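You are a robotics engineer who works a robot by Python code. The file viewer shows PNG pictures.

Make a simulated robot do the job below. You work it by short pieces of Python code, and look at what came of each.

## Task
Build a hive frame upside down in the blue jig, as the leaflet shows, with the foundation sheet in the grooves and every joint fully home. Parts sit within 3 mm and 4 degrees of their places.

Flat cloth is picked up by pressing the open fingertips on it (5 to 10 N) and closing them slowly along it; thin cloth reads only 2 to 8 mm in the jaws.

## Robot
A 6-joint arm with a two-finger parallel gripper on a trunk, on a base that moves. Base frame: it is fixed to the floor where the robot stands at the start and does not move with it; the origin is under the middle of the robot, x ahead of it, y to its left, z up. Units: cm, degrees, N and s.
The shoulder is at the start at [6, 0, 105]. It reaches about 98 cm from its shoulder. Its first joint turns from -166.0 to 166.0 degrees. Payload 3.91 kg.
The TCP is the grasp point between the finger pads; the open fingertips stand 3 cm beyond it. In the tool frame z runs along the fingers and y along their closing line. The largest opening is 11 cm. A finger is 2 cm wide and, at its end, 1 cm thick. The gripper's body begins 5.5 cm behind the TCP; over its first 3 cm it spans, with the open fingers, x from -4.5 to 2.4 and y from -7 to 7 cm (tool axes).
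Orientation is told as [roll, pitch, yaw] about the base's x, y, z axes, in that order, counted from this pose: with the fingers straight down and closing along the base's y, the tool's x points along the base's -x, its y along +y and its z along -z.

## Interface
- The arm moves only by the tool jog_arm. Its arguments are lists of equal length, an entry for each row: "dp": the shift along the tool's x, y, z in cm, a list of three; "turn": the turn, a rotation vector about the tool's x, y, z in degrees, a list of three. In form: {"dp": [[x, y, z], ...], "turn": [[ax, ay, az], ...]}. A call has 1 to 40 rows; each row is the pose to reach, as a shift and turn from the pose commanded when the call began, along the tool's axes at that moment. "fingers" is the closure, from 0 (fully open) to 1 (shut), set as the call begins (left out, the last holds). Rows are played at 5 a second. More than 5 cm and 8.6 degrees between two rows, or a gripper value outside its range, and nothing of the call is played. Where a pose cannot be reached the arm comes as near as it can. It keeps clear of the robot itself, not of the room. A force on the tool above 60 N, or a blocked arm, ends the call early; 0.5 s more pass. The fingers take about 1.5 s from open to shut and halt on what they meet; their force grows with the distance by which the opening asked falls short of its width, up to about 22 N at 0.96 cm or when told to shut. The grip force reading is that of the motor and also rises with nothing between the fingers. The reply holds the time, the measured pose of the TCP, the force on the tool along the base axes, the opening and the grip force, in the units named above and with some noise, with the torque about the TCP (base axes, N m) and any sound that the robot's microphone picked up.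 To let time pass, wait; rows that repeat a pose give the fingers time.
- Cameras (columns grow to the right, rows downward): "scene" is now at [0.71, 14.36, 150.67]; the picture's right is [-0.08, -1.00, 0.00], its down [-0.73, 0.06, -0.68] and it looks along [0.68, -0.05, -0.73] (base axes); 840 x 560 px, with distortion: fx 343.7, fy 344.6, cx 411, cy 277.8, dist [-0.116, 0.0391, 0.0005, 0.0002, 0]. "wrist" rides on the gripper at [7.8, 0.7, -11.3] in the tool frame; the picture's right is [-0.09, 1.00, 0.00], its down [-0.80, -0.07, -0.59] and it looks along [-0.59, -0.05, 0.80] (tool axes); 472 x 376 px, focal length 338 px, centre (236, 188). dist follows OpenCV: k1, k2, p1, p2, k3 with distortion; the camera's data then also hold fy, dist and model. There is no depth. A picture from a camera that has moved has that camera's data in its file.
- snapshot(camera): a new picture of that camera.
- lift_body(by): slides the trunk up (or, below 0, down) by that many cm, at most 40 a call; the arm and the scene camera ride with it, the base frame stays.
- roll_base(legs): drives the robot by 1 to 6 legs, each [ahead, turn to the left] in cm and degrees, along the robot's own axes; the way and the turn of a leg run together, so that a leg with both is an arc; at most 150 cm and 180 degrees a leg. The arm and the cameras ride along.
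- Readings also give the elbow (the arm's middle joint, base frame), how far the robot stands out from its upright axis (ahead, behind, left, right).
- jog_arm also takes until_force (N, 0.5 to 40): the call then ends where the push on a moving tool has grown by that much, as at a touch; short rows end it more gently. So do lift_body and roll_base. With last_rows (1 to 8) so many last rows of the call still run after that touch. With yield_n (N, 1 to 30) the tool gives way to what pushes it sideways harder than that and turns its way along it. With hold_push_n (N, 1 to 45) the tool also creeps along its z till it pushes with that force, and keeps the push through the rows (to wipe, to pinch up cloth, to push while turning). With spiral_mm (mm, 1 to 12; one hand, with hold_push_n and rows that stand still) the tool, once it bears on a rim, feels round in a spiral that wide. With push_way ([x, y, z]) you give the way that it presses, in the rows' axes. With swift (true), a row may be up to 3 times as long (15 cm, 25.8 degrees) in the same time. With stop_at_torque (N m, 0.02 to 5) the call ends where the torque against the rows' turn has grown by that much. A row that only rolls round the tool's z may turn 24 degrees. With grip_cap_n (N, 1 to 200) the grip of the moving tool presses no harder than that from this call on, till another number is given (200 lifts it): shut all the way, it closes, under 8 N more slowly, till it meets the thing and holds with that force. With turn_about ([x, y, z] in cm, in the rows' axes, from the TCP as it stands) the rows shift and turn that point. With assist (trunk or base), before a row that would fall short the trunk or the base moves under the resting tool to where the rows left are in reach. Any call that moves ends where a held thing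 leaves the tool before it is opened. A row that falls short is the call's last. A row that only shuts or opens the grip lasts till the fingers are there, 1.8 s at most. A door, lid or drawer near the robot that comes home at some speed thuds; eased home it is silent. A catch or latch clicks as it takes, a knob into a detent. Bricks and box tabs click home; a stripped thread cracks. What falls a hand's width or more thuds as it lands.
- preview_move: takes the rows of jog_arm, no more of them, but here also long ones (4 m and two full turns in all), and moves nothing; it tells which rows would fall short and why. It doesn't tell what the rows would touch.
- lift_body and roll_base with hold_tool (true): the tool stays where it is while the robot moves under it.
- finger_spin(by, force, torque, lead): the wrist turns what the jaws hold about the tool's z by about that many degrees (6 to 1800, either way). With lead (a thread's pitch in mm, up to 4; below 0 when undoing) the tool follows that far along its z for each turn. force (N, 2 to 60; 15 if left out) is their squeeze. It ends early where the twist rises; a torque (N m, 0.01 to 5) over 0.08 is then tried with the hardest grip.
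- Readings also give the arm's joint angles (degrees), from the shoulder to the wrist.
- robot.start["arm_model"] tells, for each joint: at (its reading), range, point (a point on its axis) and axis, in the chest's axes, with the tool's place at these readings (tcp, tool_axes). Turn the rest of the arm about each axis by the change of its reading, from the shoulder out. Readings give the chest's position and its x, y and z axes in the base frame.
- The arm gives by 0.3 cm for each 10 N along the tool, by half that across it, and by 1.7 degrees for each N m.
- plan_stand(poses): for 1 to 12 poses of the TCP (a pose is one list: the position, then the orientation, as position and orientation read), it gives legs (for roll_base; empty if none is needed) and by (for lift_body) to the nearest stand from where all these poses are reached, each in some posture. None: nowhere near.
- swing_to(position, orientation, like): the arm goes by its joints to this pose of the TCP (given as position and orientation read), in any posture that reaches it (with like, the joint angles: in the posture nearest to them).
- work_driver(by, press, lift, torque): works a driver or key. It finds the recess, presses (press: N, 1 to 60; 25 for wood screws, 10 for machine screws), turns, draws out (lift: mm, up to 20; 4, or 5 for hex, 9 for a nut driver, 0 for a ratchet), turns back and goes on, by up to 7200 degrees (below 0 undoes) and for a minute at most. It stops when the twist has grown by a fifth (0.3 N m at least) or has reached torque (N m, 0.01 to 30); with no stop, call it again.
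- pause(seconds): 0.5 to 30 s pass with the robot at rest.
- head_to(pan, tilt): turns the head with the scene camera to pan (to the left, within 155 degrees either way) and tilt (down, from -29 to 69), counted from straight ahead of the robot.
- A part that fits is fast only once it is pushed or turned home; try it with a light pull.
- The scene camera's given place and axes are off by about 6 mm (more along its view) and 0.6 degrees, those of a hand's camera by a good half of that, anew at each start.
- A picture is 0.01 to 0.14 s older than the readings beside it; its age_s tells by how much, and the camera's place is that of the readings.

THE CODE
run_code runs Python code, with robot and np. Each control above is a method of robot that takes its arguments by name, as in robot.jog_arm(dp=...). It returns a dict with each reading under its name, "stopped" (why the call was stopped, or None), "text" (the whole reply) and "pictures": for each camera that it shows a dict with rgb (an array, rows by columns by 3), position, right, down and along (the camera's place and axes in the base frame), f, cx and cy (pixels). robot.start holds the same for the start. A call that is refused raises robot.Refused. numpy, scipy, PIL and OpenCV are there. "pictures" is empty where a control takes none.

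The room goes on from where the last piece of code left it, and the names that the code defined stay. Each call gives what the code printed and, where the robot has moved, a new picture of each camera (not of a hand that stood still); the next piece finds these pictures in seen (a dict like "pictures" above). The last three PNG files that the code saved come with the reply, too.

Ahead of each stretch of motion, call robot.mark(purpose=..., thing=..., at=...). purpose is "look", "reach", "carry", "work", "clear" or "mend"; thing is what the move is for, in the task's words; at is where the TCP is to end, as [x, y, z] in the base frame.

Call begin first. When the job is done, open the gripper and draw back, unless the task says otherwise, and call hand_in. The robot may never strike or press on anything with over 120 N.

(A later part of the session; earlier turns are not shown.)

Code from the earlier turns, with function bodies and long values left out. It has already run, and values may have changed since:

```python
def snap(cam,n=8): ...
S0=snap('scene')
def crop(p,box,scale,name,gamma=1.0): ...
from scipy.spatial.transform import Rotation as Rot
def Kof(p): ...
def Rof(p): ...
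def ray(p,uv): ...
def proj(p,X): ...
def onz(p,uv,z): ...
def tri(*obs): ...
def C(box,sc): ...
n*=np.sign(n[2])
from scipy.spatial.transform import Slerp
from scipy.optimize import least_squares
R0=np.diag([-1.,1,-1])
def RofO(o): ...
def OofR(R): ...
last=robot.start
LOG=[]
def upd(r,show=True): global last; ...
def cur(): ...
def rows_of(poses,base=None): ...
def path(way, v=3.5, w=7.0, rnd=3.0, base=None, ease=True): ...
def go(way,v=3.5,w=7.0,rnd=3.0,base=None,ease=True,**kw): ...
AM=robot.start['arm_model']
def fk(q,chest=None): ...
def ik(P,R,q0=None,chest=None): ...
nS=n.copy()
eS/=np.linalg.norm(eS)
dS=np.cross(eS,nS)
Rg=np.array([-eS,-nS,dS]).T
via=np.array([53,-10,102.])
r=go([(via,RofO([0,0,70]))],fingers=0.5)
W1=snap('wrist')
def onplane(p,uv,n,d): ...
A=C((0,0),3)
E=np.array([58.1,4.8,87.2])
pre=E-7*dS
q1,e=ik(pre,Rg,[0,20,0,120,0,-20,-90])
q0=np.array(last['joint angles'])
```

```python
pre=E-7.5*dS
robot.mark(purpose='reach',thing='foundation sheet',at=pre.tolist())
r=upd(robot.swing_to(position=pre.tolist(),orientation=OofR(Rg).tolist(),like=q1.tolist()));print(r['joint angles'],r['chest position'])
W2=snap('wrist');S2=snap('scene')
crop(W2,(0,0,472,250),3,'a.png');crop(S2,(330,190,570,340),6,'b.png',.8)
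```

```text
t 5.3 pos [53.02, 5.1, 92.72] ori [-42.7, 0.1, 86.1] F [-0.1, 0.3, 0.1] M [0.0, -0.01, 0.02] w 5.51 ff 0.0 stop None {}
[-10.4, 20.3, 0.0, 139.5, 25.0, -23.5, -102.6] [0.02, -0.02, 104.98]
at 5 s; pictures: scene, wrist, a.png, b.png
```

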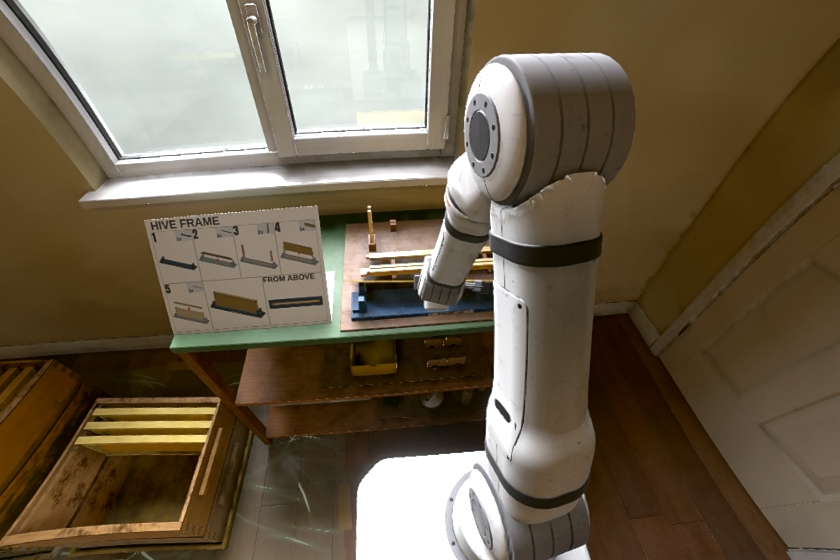

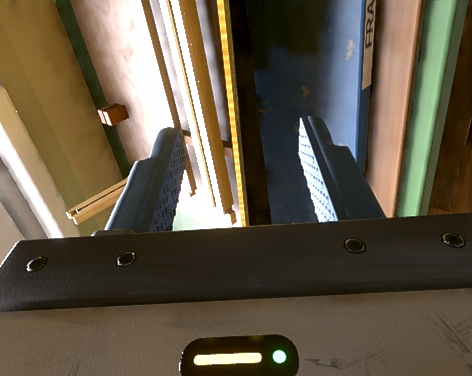

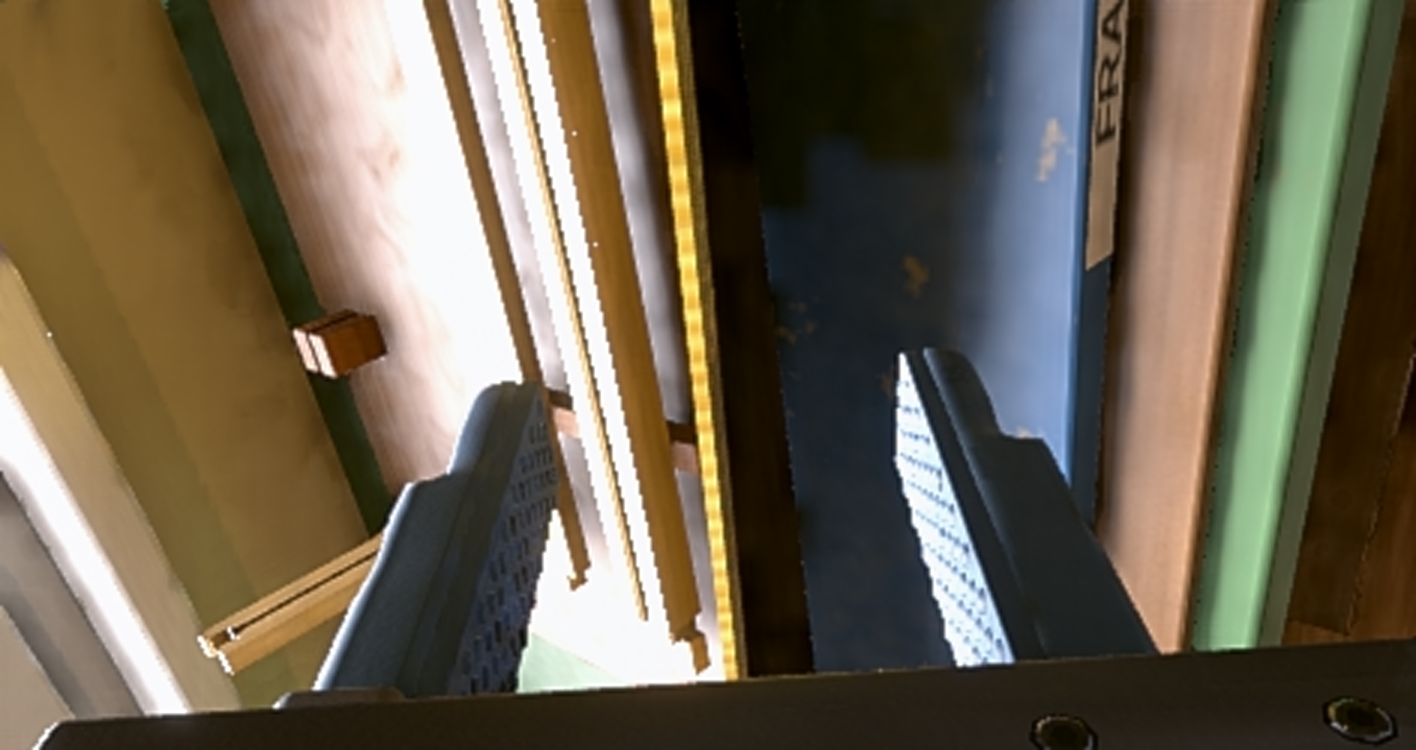

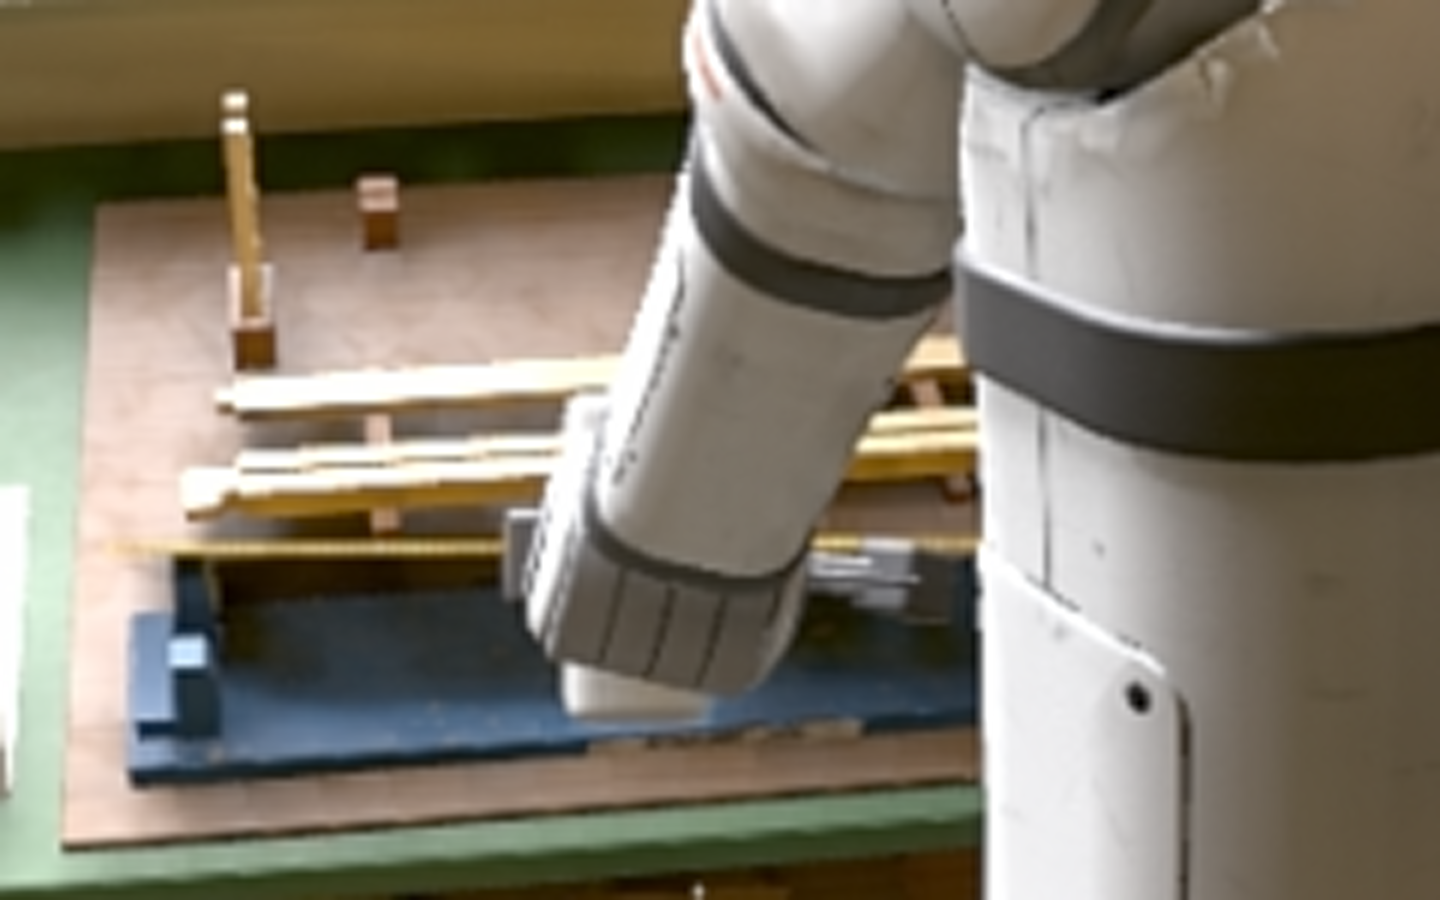

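```python
def lineplane(p,u1,u2):
    o,v1=ray(p,u1);_,v2=ray(p,u2);n=np.cross(v1,v2);n/=np.linalg.norm(n);return n,n@o
P,R=cur()
n1,d1=lineplane(W1,A(457,58),A(758,675))
for uv in (A(660,2),A(731,678)):
    X=onplane(W2,uv,n1,d1);print(X,R.T@(X-P))
# fingertips in tool frame (plane z=3)
for uv in (A(538,383),A(898,354)):
    X=onplane(W2,uv,R[:,2],R[:,2]@P+3);print('tip',R.T@(X-P))
for uv in (A(687,2),A(742,678)):
    X=onz(W2,uv,77.4);print('low edge underside',X,R.T@(X-P))
crop(W2,(88,92,140,136),24,'a.png');crop(W2,(55,165,140,235),16,'b.png');crop(S0,(360,200,410,256),22,'c.png')
print('cam in tool',R.T@(W2['position']-P),(R.T@Rof(W2)).round(4).tolist())
```

```text
[57.72 -0.77 87.67] [ 5.53 -0.31  7.17]
[58.63 13.85 87.68] [-9.12 -0.27  7.08]
tip [ 1.06 -2.57  3.  ]
tip [1.06 2.95 3.  ]
low edge underside [67.25  0.37 77.4 ] [ 3.73 -0.28 21.11]
low edge underside [69.3  26.27 77.4 ] [-22.26  -0.51  21.27]
cam in tool [  7.81   0.65 -11.25] [[-0.0877, -0.8016, -0.5914], [0.9961, -0.0718, -0.0504], [-0.002, -0.5935, 0.8048]]
at 5 s; pictures: a.png, b.png, c.png
```

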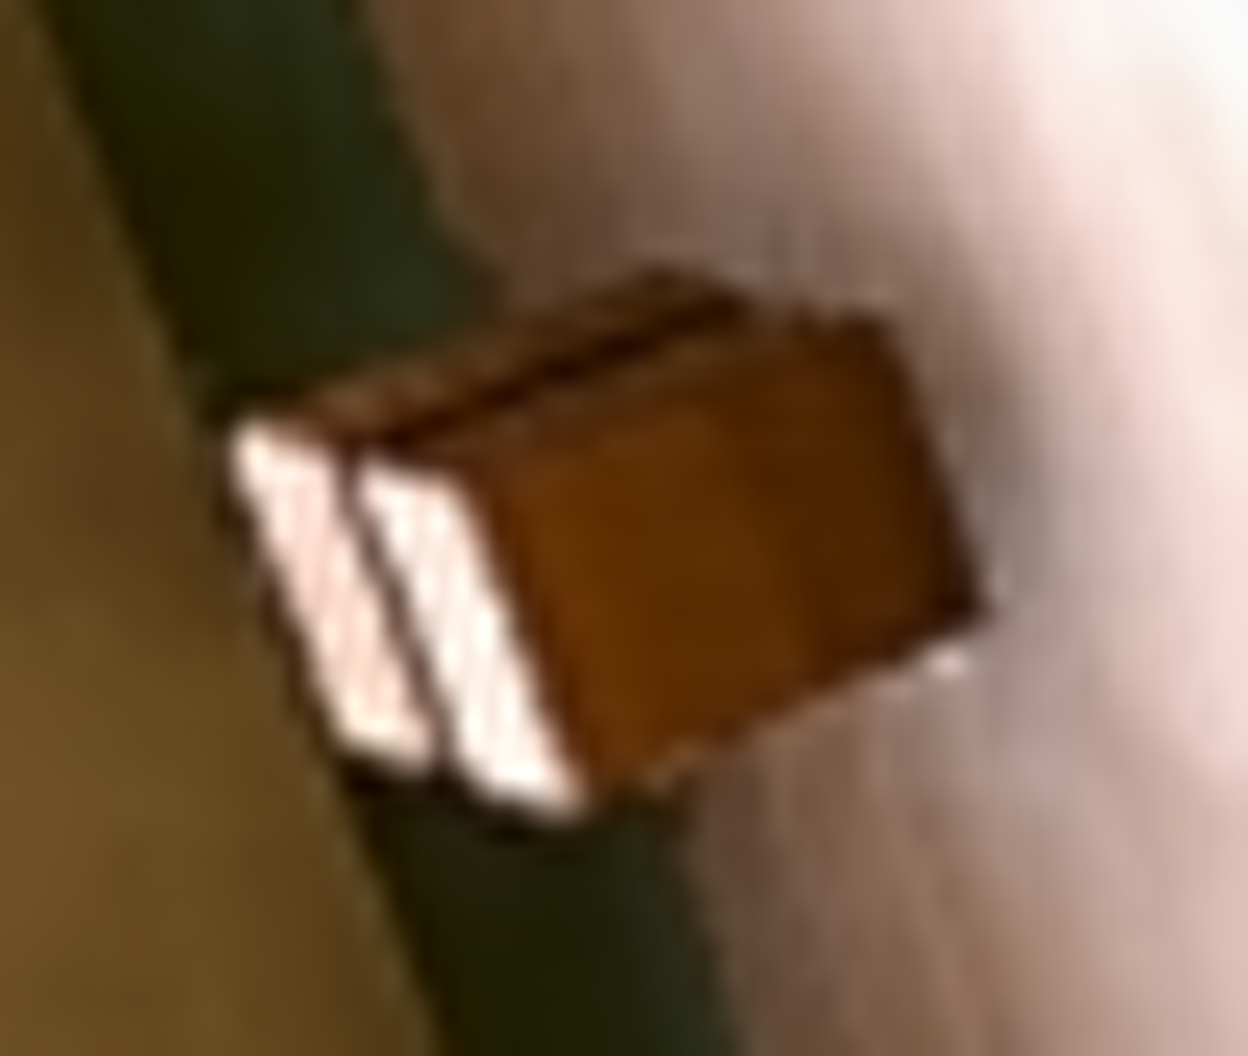

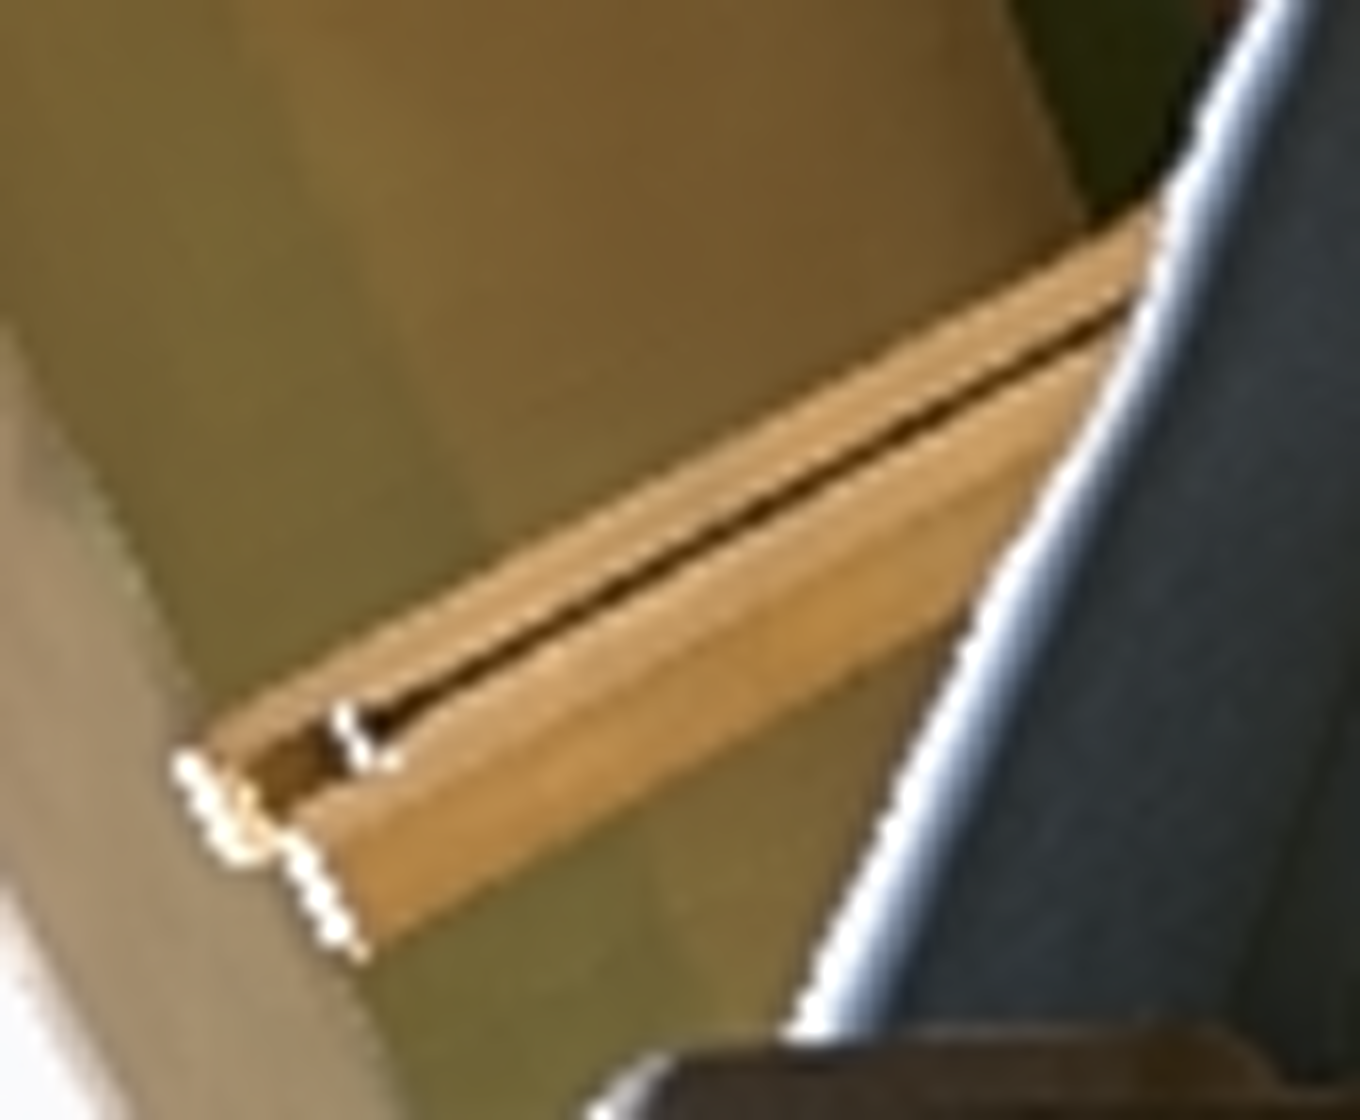

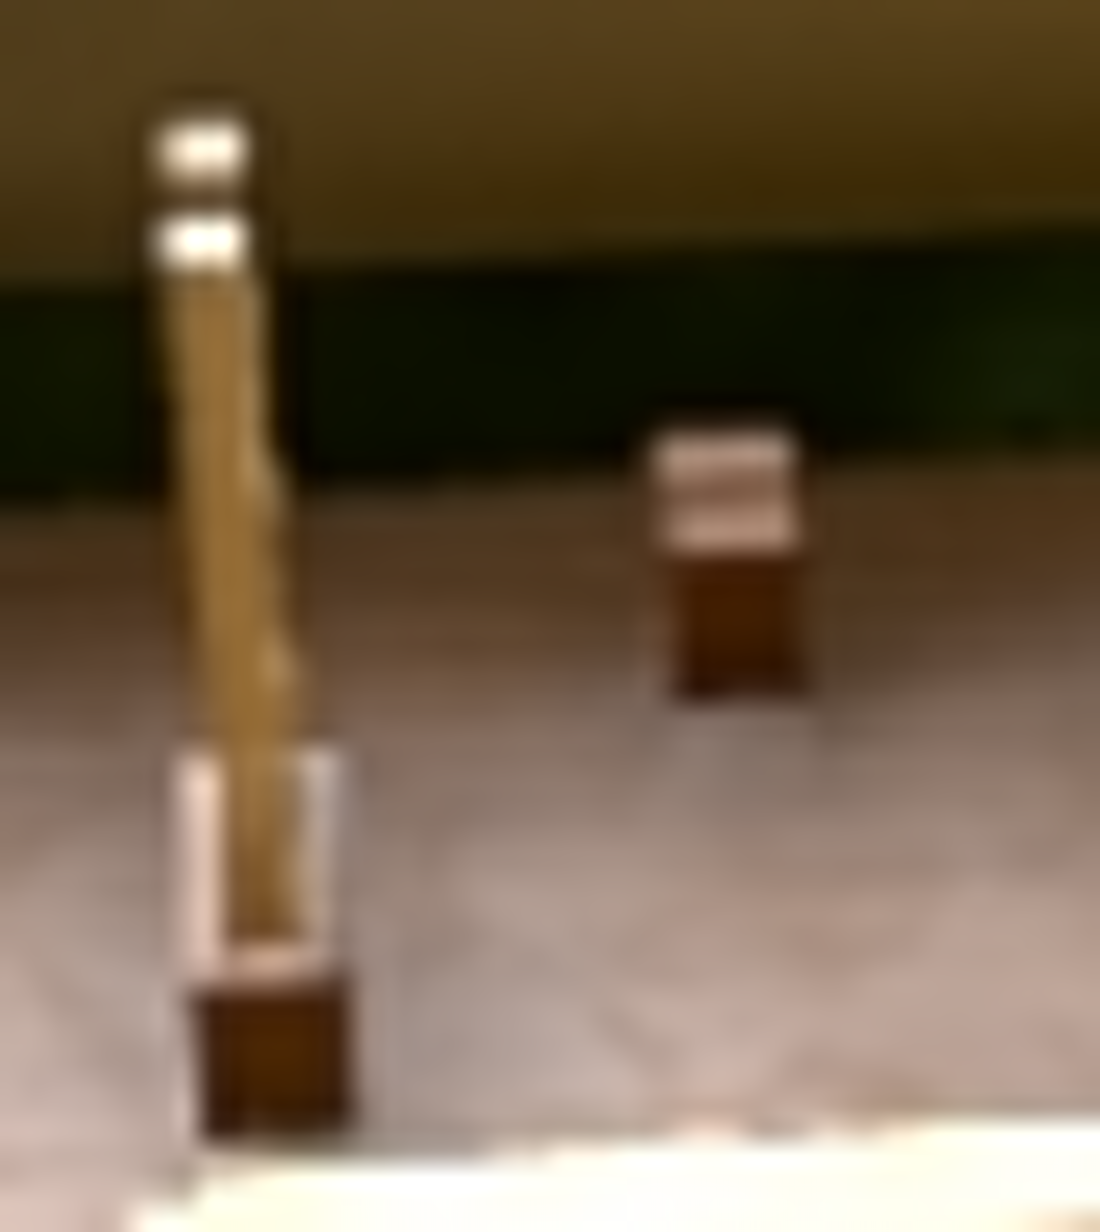

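```python
P,R=cur();G=P+R@np.array([-0.1,-0.5,7.5])
robot.mark(purpose='reach',thing='foundation sheet',at=G.tolist())
r=go([(G,R)],v=2,fingers=0.75)
W3=snap('wrist')
def grip(f,**kw): return upd(robot.jog_arm(dp=[[0,0,0]],turn=[[0,0,0]],fingers=f,**kw))
if np.linalg.norm(r['force'])<3: r=grip(1.0)
W4=snap('wrist');S4=snap('scene')
crop(W3,(0,0,472,250),3,'a.png');crop(W4,(0,0,472,250),3,'b.png')
```

```text
t 6.9 pos [58.52, 4.95, 87.58] ori [-42.7, 0.1, 86.1] F [-0.3, 1.1, 0.4] M [0.01, 0.03, -0.03] w 2.73 ff 0.1 stop None {}
t 7.7 pos [58.5, 4.95, 87.62] ori [-42.7, 0.2, 86.2] F [0.0, 1.3, 1.2] M [-0.03, -0.07, 0.09] w 0.25 ff 22.5 stop None {'mean force': [-0.4, 0.2, 0.3]}
at 8 s; pictures: scene, wrist, a.png, b.png
```

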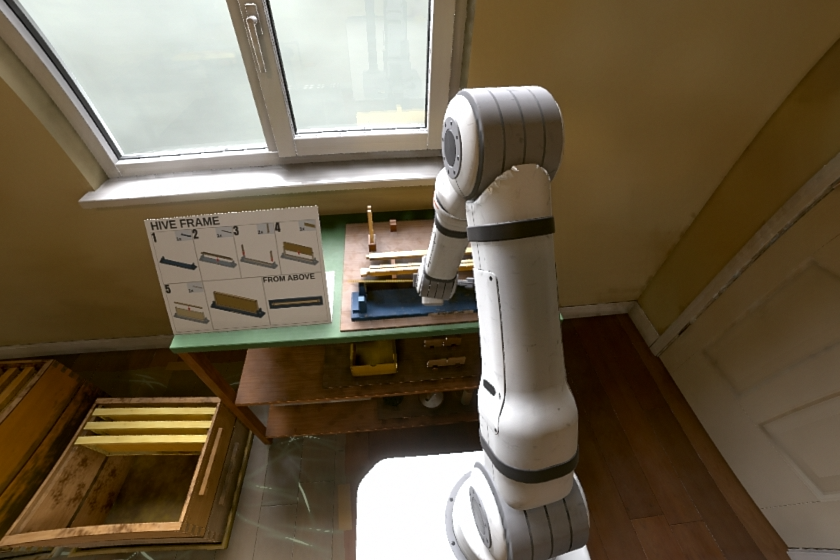

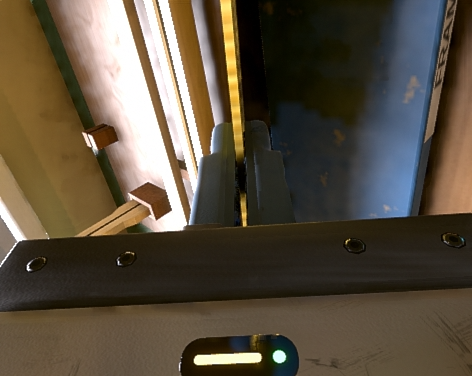

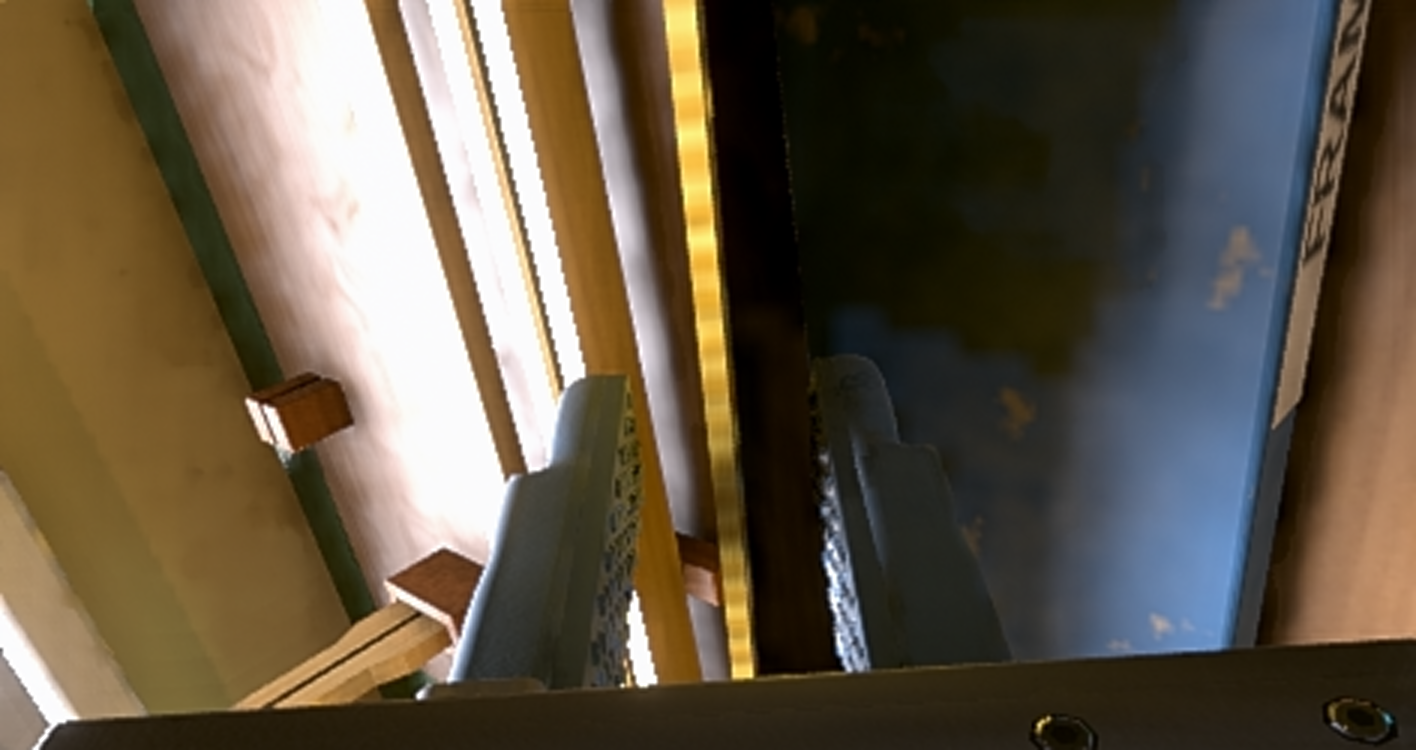

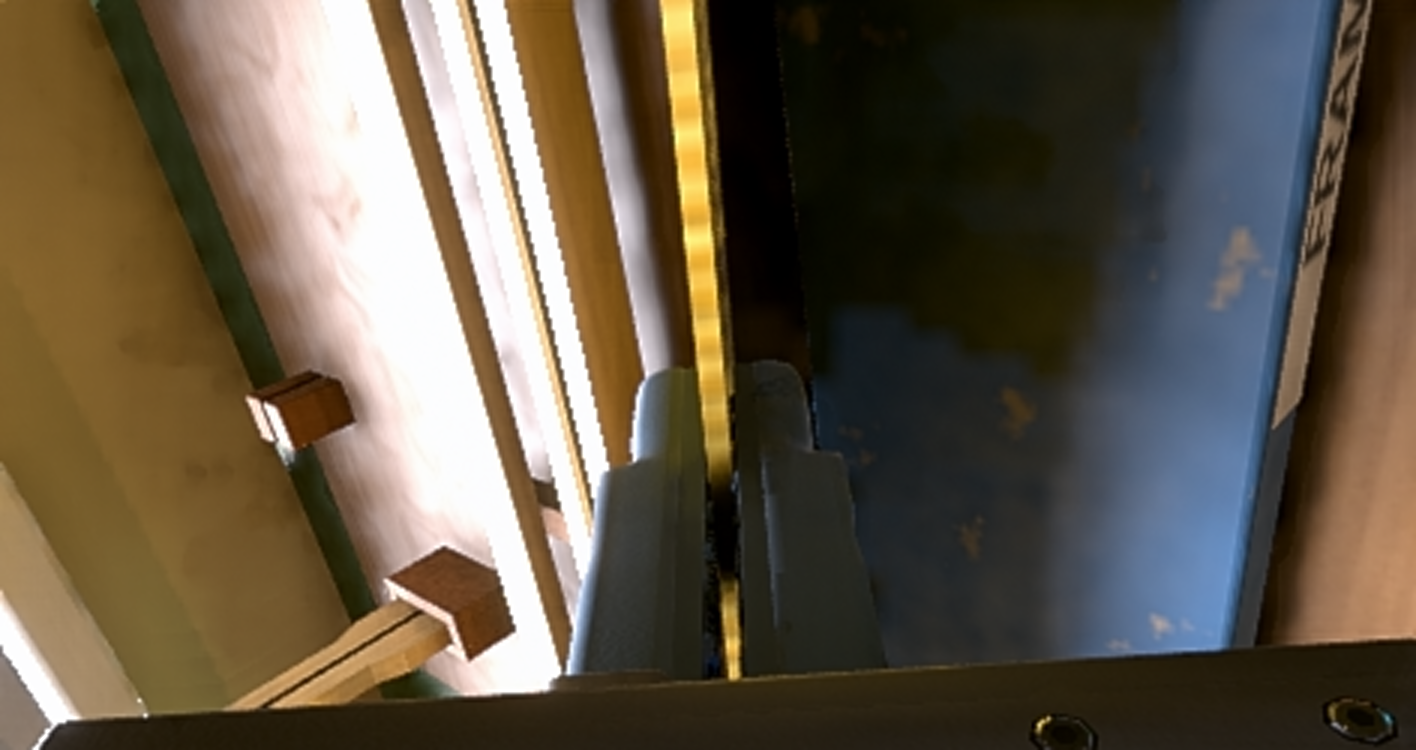

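```python
P,R=cur()
up=np.array([60,0.5,108.]);Rv=RofO([0,0,90.7])
L1=P-3*dS+0.8*nS;L2=L1+np.array([-1,0,6])
qa,e=ik(L2,R);qb,e2=ik(up,Rv,[0,20,0,100,0,60,-90]);print(qa,e,qb,e2)
low=[]
for t in np.linspace(0,1,11):
    p_,r_=fk(qa+(qb-qa)*t); low.append(min((p_+r_@np.array([s*21.3,0,13.7]))[2] for s in(-1,1)))
print(np.round(low,1))
robot.mark(purpose='carry',thing='foundation sheet',at=up.tolist())
r=go([(L1,R),(L2,R)],v=2,rnd=1.5);print(r['joint angles'])
if min(low)>85 and r['stopped'] is None and r['width']>0.15:
    r=upd(robot.swing_to(position=up.tolist(),orientation=[0,0,90.7],like=qb.tolist()));print(r['joint angles'])
W5=snap('wrist');S5=snap('scene')
crop(W5,(0,0,472,250),3,'a.png');crop(S5,(330,150,600,340),5,'b.png',.8)
```

```text
[  -9.45   17.4    -0.    133.83   35.18  -15.92 -114.45] 5.547572546217739e-06 [ -0.53  22.52  -0.    92.16  -0.    65.34 -90.16] 5.366709760093923e-07
[86.2 85.2 84.4 84.1 84.2 84.7 85.6 87.  88.9 91.3 94.3]
t 9.6 pos [56.11, 4.91, 96.3] ori [-42.6, 0.1, 86.1] F [-0.2, 0.6, -2.1] M [-0.04, 0.06, -0.02] w 0.25 ff 21.9 stop None {}
[-9.2, 17.5, 0.0, 133.9, 34.5, -15.8, -113.9]
at 10 s; pictures: scene, wrist, a.png, b.png
```

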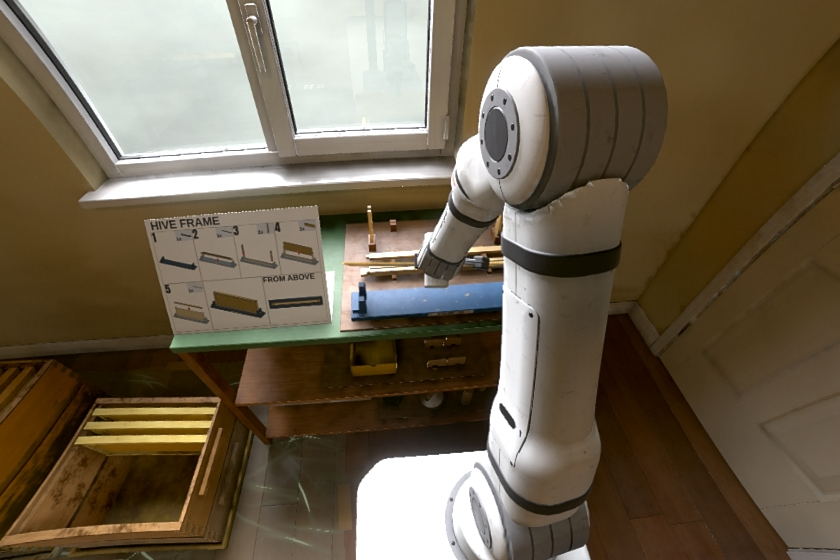

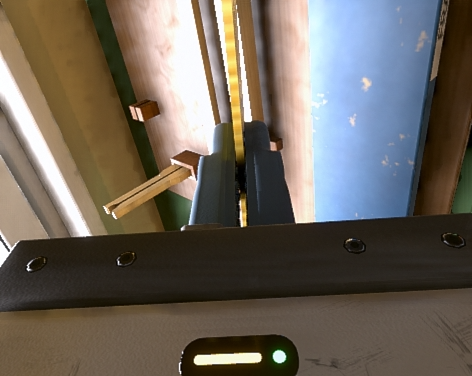

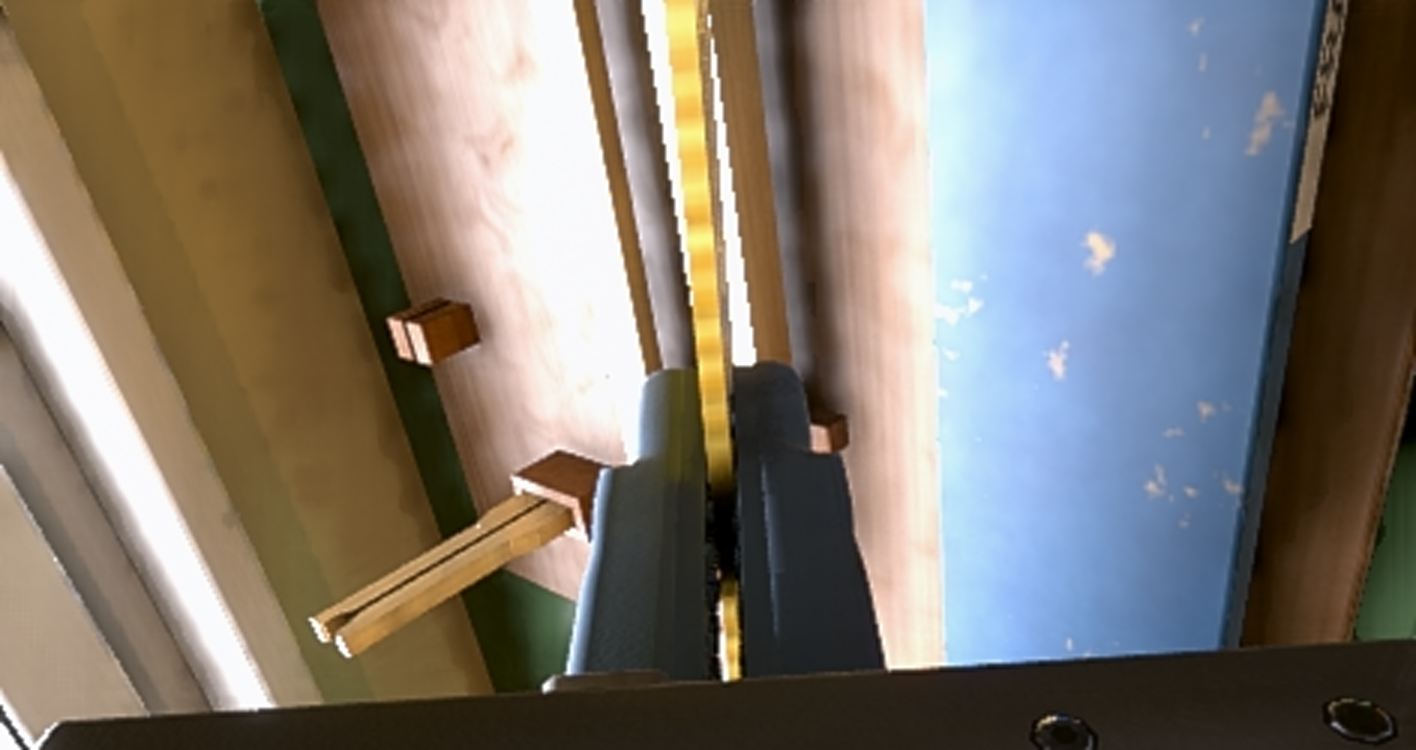

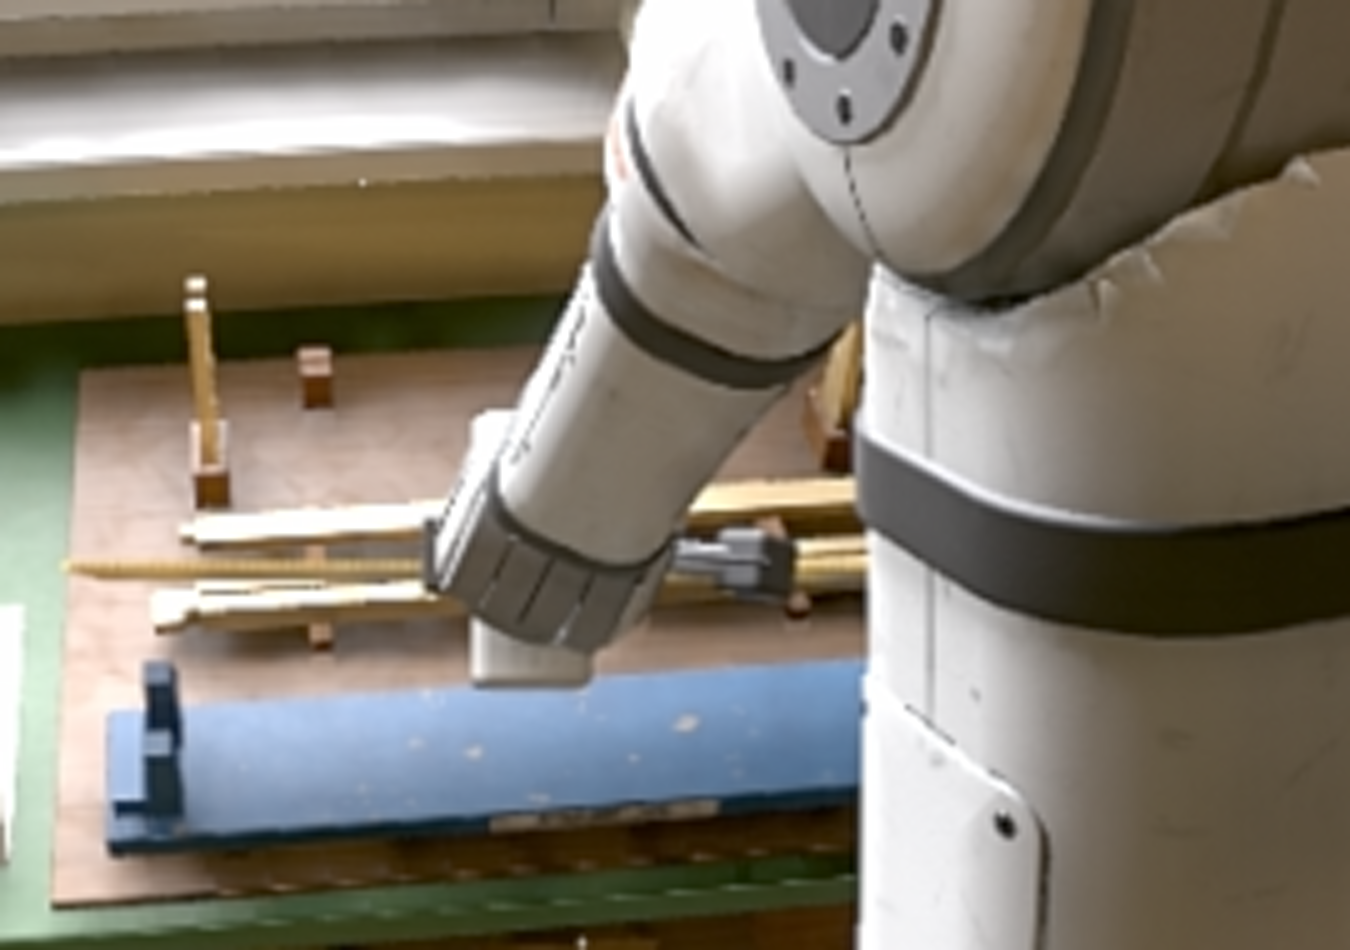

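```python
qa=np.array(last['joint angles'])
for up in ([60,0.5,108],[62,0.5,112],[60,0.5,115]):
    qb,e2=ik(np.array(up),Rv,[0,20,0,100,0,60,-90]);print(up,qb)
    for t in np.linspace(0,1,11):
        p_,r_=fk(qa+(qb-qa)*t); print('  ',*[(p_+r_@np.array([s*21.3,0,13.7])) for s in(-1,1)])
```

```text
[60, 0.5, 108] [ -0.53  22.5   -0.    92.18  -0.    65.33 -90.16]
   [66.67 25.5  86.07] [ 63.83 -17.    86.18]
   [66.55 27.68 87.09] [ 65.53 -14.86  85.02]
   [66.17 29.25 88.07] [ 66.69 -13.18  84.31]
   [65.6  30.22 88.99] [ 67.33 -12.05  84.01]
   [64.89 30.59 89.83] [ 67.5  -11.54  84.13]
   [64.09 30.37 90.59] [ 67.21 -11.69  84.65]
   [63.23 29.6  91.3 ] [ 66.52 -12.49  85.6 ]
   [62.36 28.3  91.98] [ 65.46 -13.89  87.01]
   [61.48 26.53 92.68] [ 64.05 -15.82  88.9 ]
   [60.61 24.34 93.44] [ 62.32 -18.17  91.33]
   [59.74 21.8  94.3 ] [ 60.26 -20.8   94.3 ]
[62, 0.5, 112] [ -0.51  23.78   0.    83.82  -0.    72.41 -90.18]
   [66.67 25.5  86.07] [ 63.83 -17.    86.18]
   [66.94 27.95 87.48] [ 66.06 -14.57  85.18]
   [66.88 29.73 88.88] [ 67.69 -12.65  84.72]
   [66.59 30.83 90.21] [ 68.74 -11.36  84.74]
   [66.11 31.25 91.45] [ 69.24 -10.78  85.23]
   [65.5  31.01 92.61] [ 69.21 -10.93  86.16]
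   [64.82 30.16 93.71] [ 68.71 -11.82  87.56]
   [64.09 28.74 94.78] [ 67.75 -13.37  89.45]
   [63.34 26.82 95.87] [ 66.35 -15.48  91.85]
   [62.56 24.48 97.02] [ 64.52 -18.02  94.79]
   [61.74 21.8  98.3 ] [ 62.26 -20.8   98.3 ]
[60, 0.5, 115] [ -0.53  20.04  -0.    84.74  -0.    75.22 -90.16]
   [66.67 25.5  86.07] [ 63.83 -17.    86.18]
   [66.82 28.03 87.76] [ 66.   -14.5   85.36]
   [66.62 29.86 89.44] [ 67.55 -12.51  85.12]
   [66.15 30.98 91.07] [ 68.49 -11.18  85.41]
   [65.48 31.4  92.61] [ 68.84 -10.57  86.18]
   [64.68 31.15 94.07] [ 68.64 -10.74  87.43]
   [63.78 30.27 95.47] [ 67.92 -11.65  89.15]
   [62.83 28.82 96.84] [ 66.72 -13.25  91.37]
   [61.85 26.86 98.23] [ 65.04 -15.42  94.12]
   [60.82 24.49 99.7 ] [ 62.89 -18.    97.43]
   [ 59.74  21.8  101.3 ] [ 60.26 -20.8  101.3 ]
at 10 s; pictures: none, as the robot has not moved
```

```python
up=np.array([62,0.5,111.]);qb,e2=ik(up,Rv,[0,20,0,100,0,60,-90])
robot.mark(purpose='carry',thing='foundation sheet',at=[81,0.5,111])
r=upd(robot.swing_to(position=up.tolist(),orientation=[0,0,90.7],like=qb.tolist()));print(r['joint angles'])
W6=snap('wrist');S6=snap('scene');r6=r
if r['stopped'] is None:
    r=upd(robot.roll_base(legs=[[19,0]]));print(r['text'])
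W7=snap('wrist');S7=snap('scene')
crop(W6,(0,0,472,250),3,'a.png');crop(S6,(300,100,600,340),5,'b.png',.8);crop(W7,(0,0,472,250),3,'c.png')
```

```text
Traceback (most recent call last):
  File "code14", line 4, in <module>
    r=upd(robot.swing_to(position=up.tolist(),orientation=[0,0,90.7],like=qb.tolist()));print(r['joint angles'])
          ~~~~~~~~~~~~~~^^^^^^^^^^^^^^^^^^^^^^^^^^^^^^^^^^^^^^^^^^^^^^^^^^^^^^^^^^^^^^
Refused: it found no way there; nothing moved
at 10 s; pictures: scene, wrist
```

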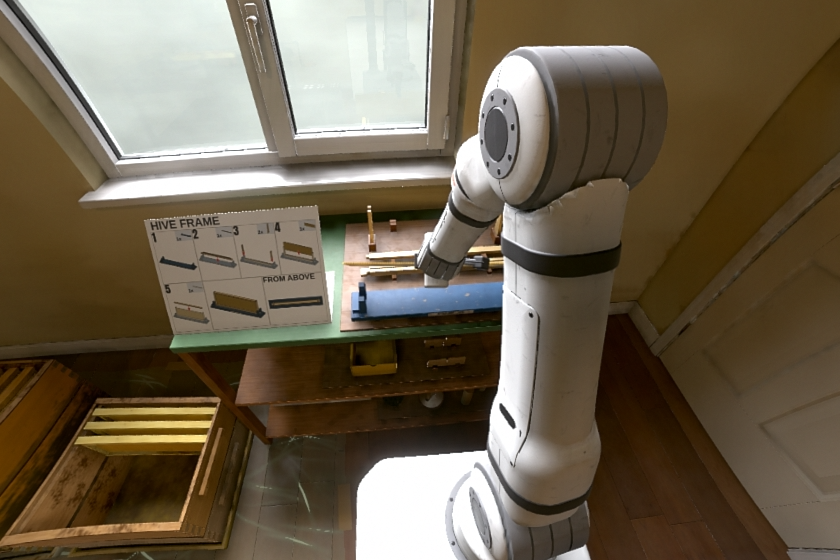

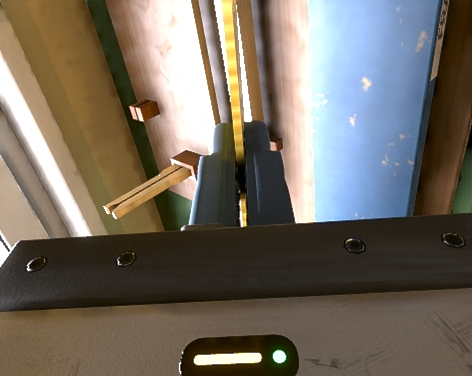

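```python
way=[(np.array([56.5,0,98.5]),RofO([-43,0,90])),(np.array([62,0,110.]),RofO([0,0,90]))]
ps=path(way,v=3,w=5,rnd=1.0)
q=np.array(last['joint angles'])
for p_,r_ in ps:
    q,e=ik(p_,r_,q);print(p_,q)
print(robot.preview_move(**rows_of(ps))['text'])
```

```text
[56.18  4.05 96.69] [  -7.62   16.88   -0.    133.85   30.19  -14.8  -111.41]
[56.32  2.33 97.46] [  -4.39   15.74   -0.    133.83   19.48  -12.9  -104.47]
[56.58  0.14 98.63] [ -0.26  14.3    0.   132.86   1.57  -9.42 -91.28]
[57.16  0.   99.89] [ -0.    13.42   0.   128.86   3.35  -0.08 -93.36]
[ 57.77   0.   101.15] [  0.    13.2    0.   124.36  -0.03   9.36 -89.97]
[ 58.37   0.   102.42] [  0.    13.56   0.   119.6   -0.02  18.5  -89.98]
[ 58.98   0.   103.68] [  0.    14.42   0.   114.58  -0.01  27.38 -89.99]
[ 59.58   0.   104.94] [  0.    15.71   0.   109.33  -0.01  36.06 -89.99]
[ 60.19   0.   106.21] [  0.    17.4    0.   103.85  -0.01  44.58 -89.99]
[ 60.79   0.   107.47] [  0.    19.43   0.    98.14  -0.01  52.98 -89.99]
[ 61.4    0.   108.74] [  0.    21.79   0.    92.18  -0.    61.31 -89.99]
[ 61.8    0.   109.58] [  0.    23.53   0.    88.06  -0.    66.84 -89.99]
[ 62.   0. 110.] [  0.    24.46   0.    85.95  -0.    69.61 -89.99]
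every row is in reach
at 10 s; pictures: scene, wrist
```

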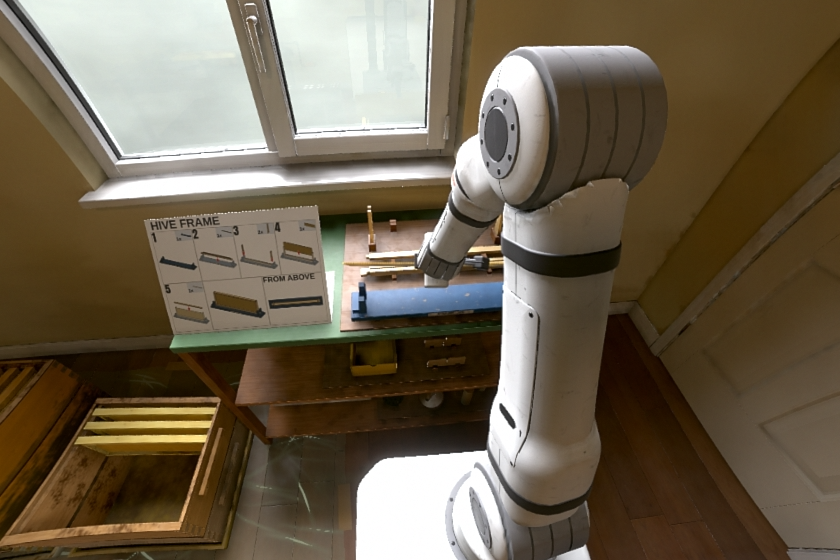

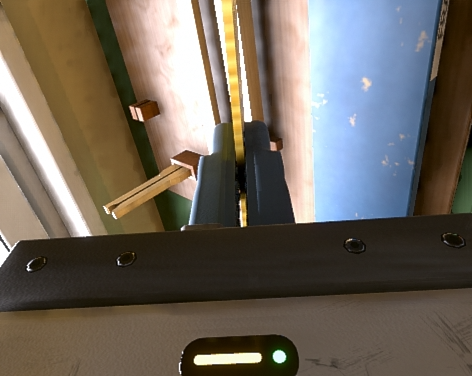

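```python
best=None
for v_ in (1.6,1.8,2,2.2):
  for w_ in (4.5,5,5.5,6):
    ps=path(way,v=v_,w=w_,rnd=0.7);q=np.array(last['joint angles']);m=99
    for p_,r_ in ps:
        q,e=ik(p_,r_,q);m=min(m,abs(q[5]))
    if best is None or m>best[0]: best=(m,ps)
print(best[0])
robot.mark(purpose='carry',thing='foundation sheet',at=[81,0,110])
r=upd(robot.jog_arm(**rows_of(best[1])));print(r['joint angles'])
W6=snap('wrist');S6=snap('scene');r6=r
if r['stopped'] is None and abs(r['joint angles'][4])<5:
    r=upd(robot.roll_base(legs=[[19,0]]));print(r['text'])
W7=snap('wrist');S7=snap('scene')
crop(W6,(0,0,472,250),3,'a.png');crop(S6,(300,100,600,340),5,'b.png',.8);crop(W7,(0,0,472,250),3,'c.png')
```

```text
5.3843256940939295
t 12.5 pos [61.89, 0.16, 110.05] ori [0.0, 0.1, 90.0] F [-0.1, 0.4, -1.5] M [0.02, 0.02, 0.0] w 0.25 ff 21.9 stop None {}
[-0.1, 24.3, 0.0, 86.1, 0.0, 69.5, -89.9]
t 14.6 pos [80.89, 0.05, 109.92] ori [0.1, 0.1, 90.0] F [-0.1, -0.1, -1.3] M [-0.03, 0.03, 0.01] w 0.25 ff 22.1 stop None {}
time_s: 14.6
position: [80.89, 0.05, 109.92]
orientation: [0.1, 0.1, 90.0]
force: [-0.1, -0.1, -1.3]
moment: [-0.03, 0.03, 0.01]
width: 0.25
finger_force: 22.1
joint angles: [-0.1, 24.3, 0.0, 86.2, 0.0, 69.5, -89.9]
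elbow: [44.73, -0.01, 139.94]
trunk travel left (down, up): [-47.5, 13.5]
robot x, y, heading: [19.17, 0.02, 0.0]
stands out: [67.6, 26.0, 26.3, 26.3]
chest position: [19.0, -0.04, 105.06]
chest axes: [[1.0, 0.0, -0.0006], [0.0, 1.0, 0.0], [0.0006, 0.0, 1.0]]
head pan, tilt: [-4.4, 46.9]
at 15 s; pictures: scene, wrist, a.png, b.png, c.png
```

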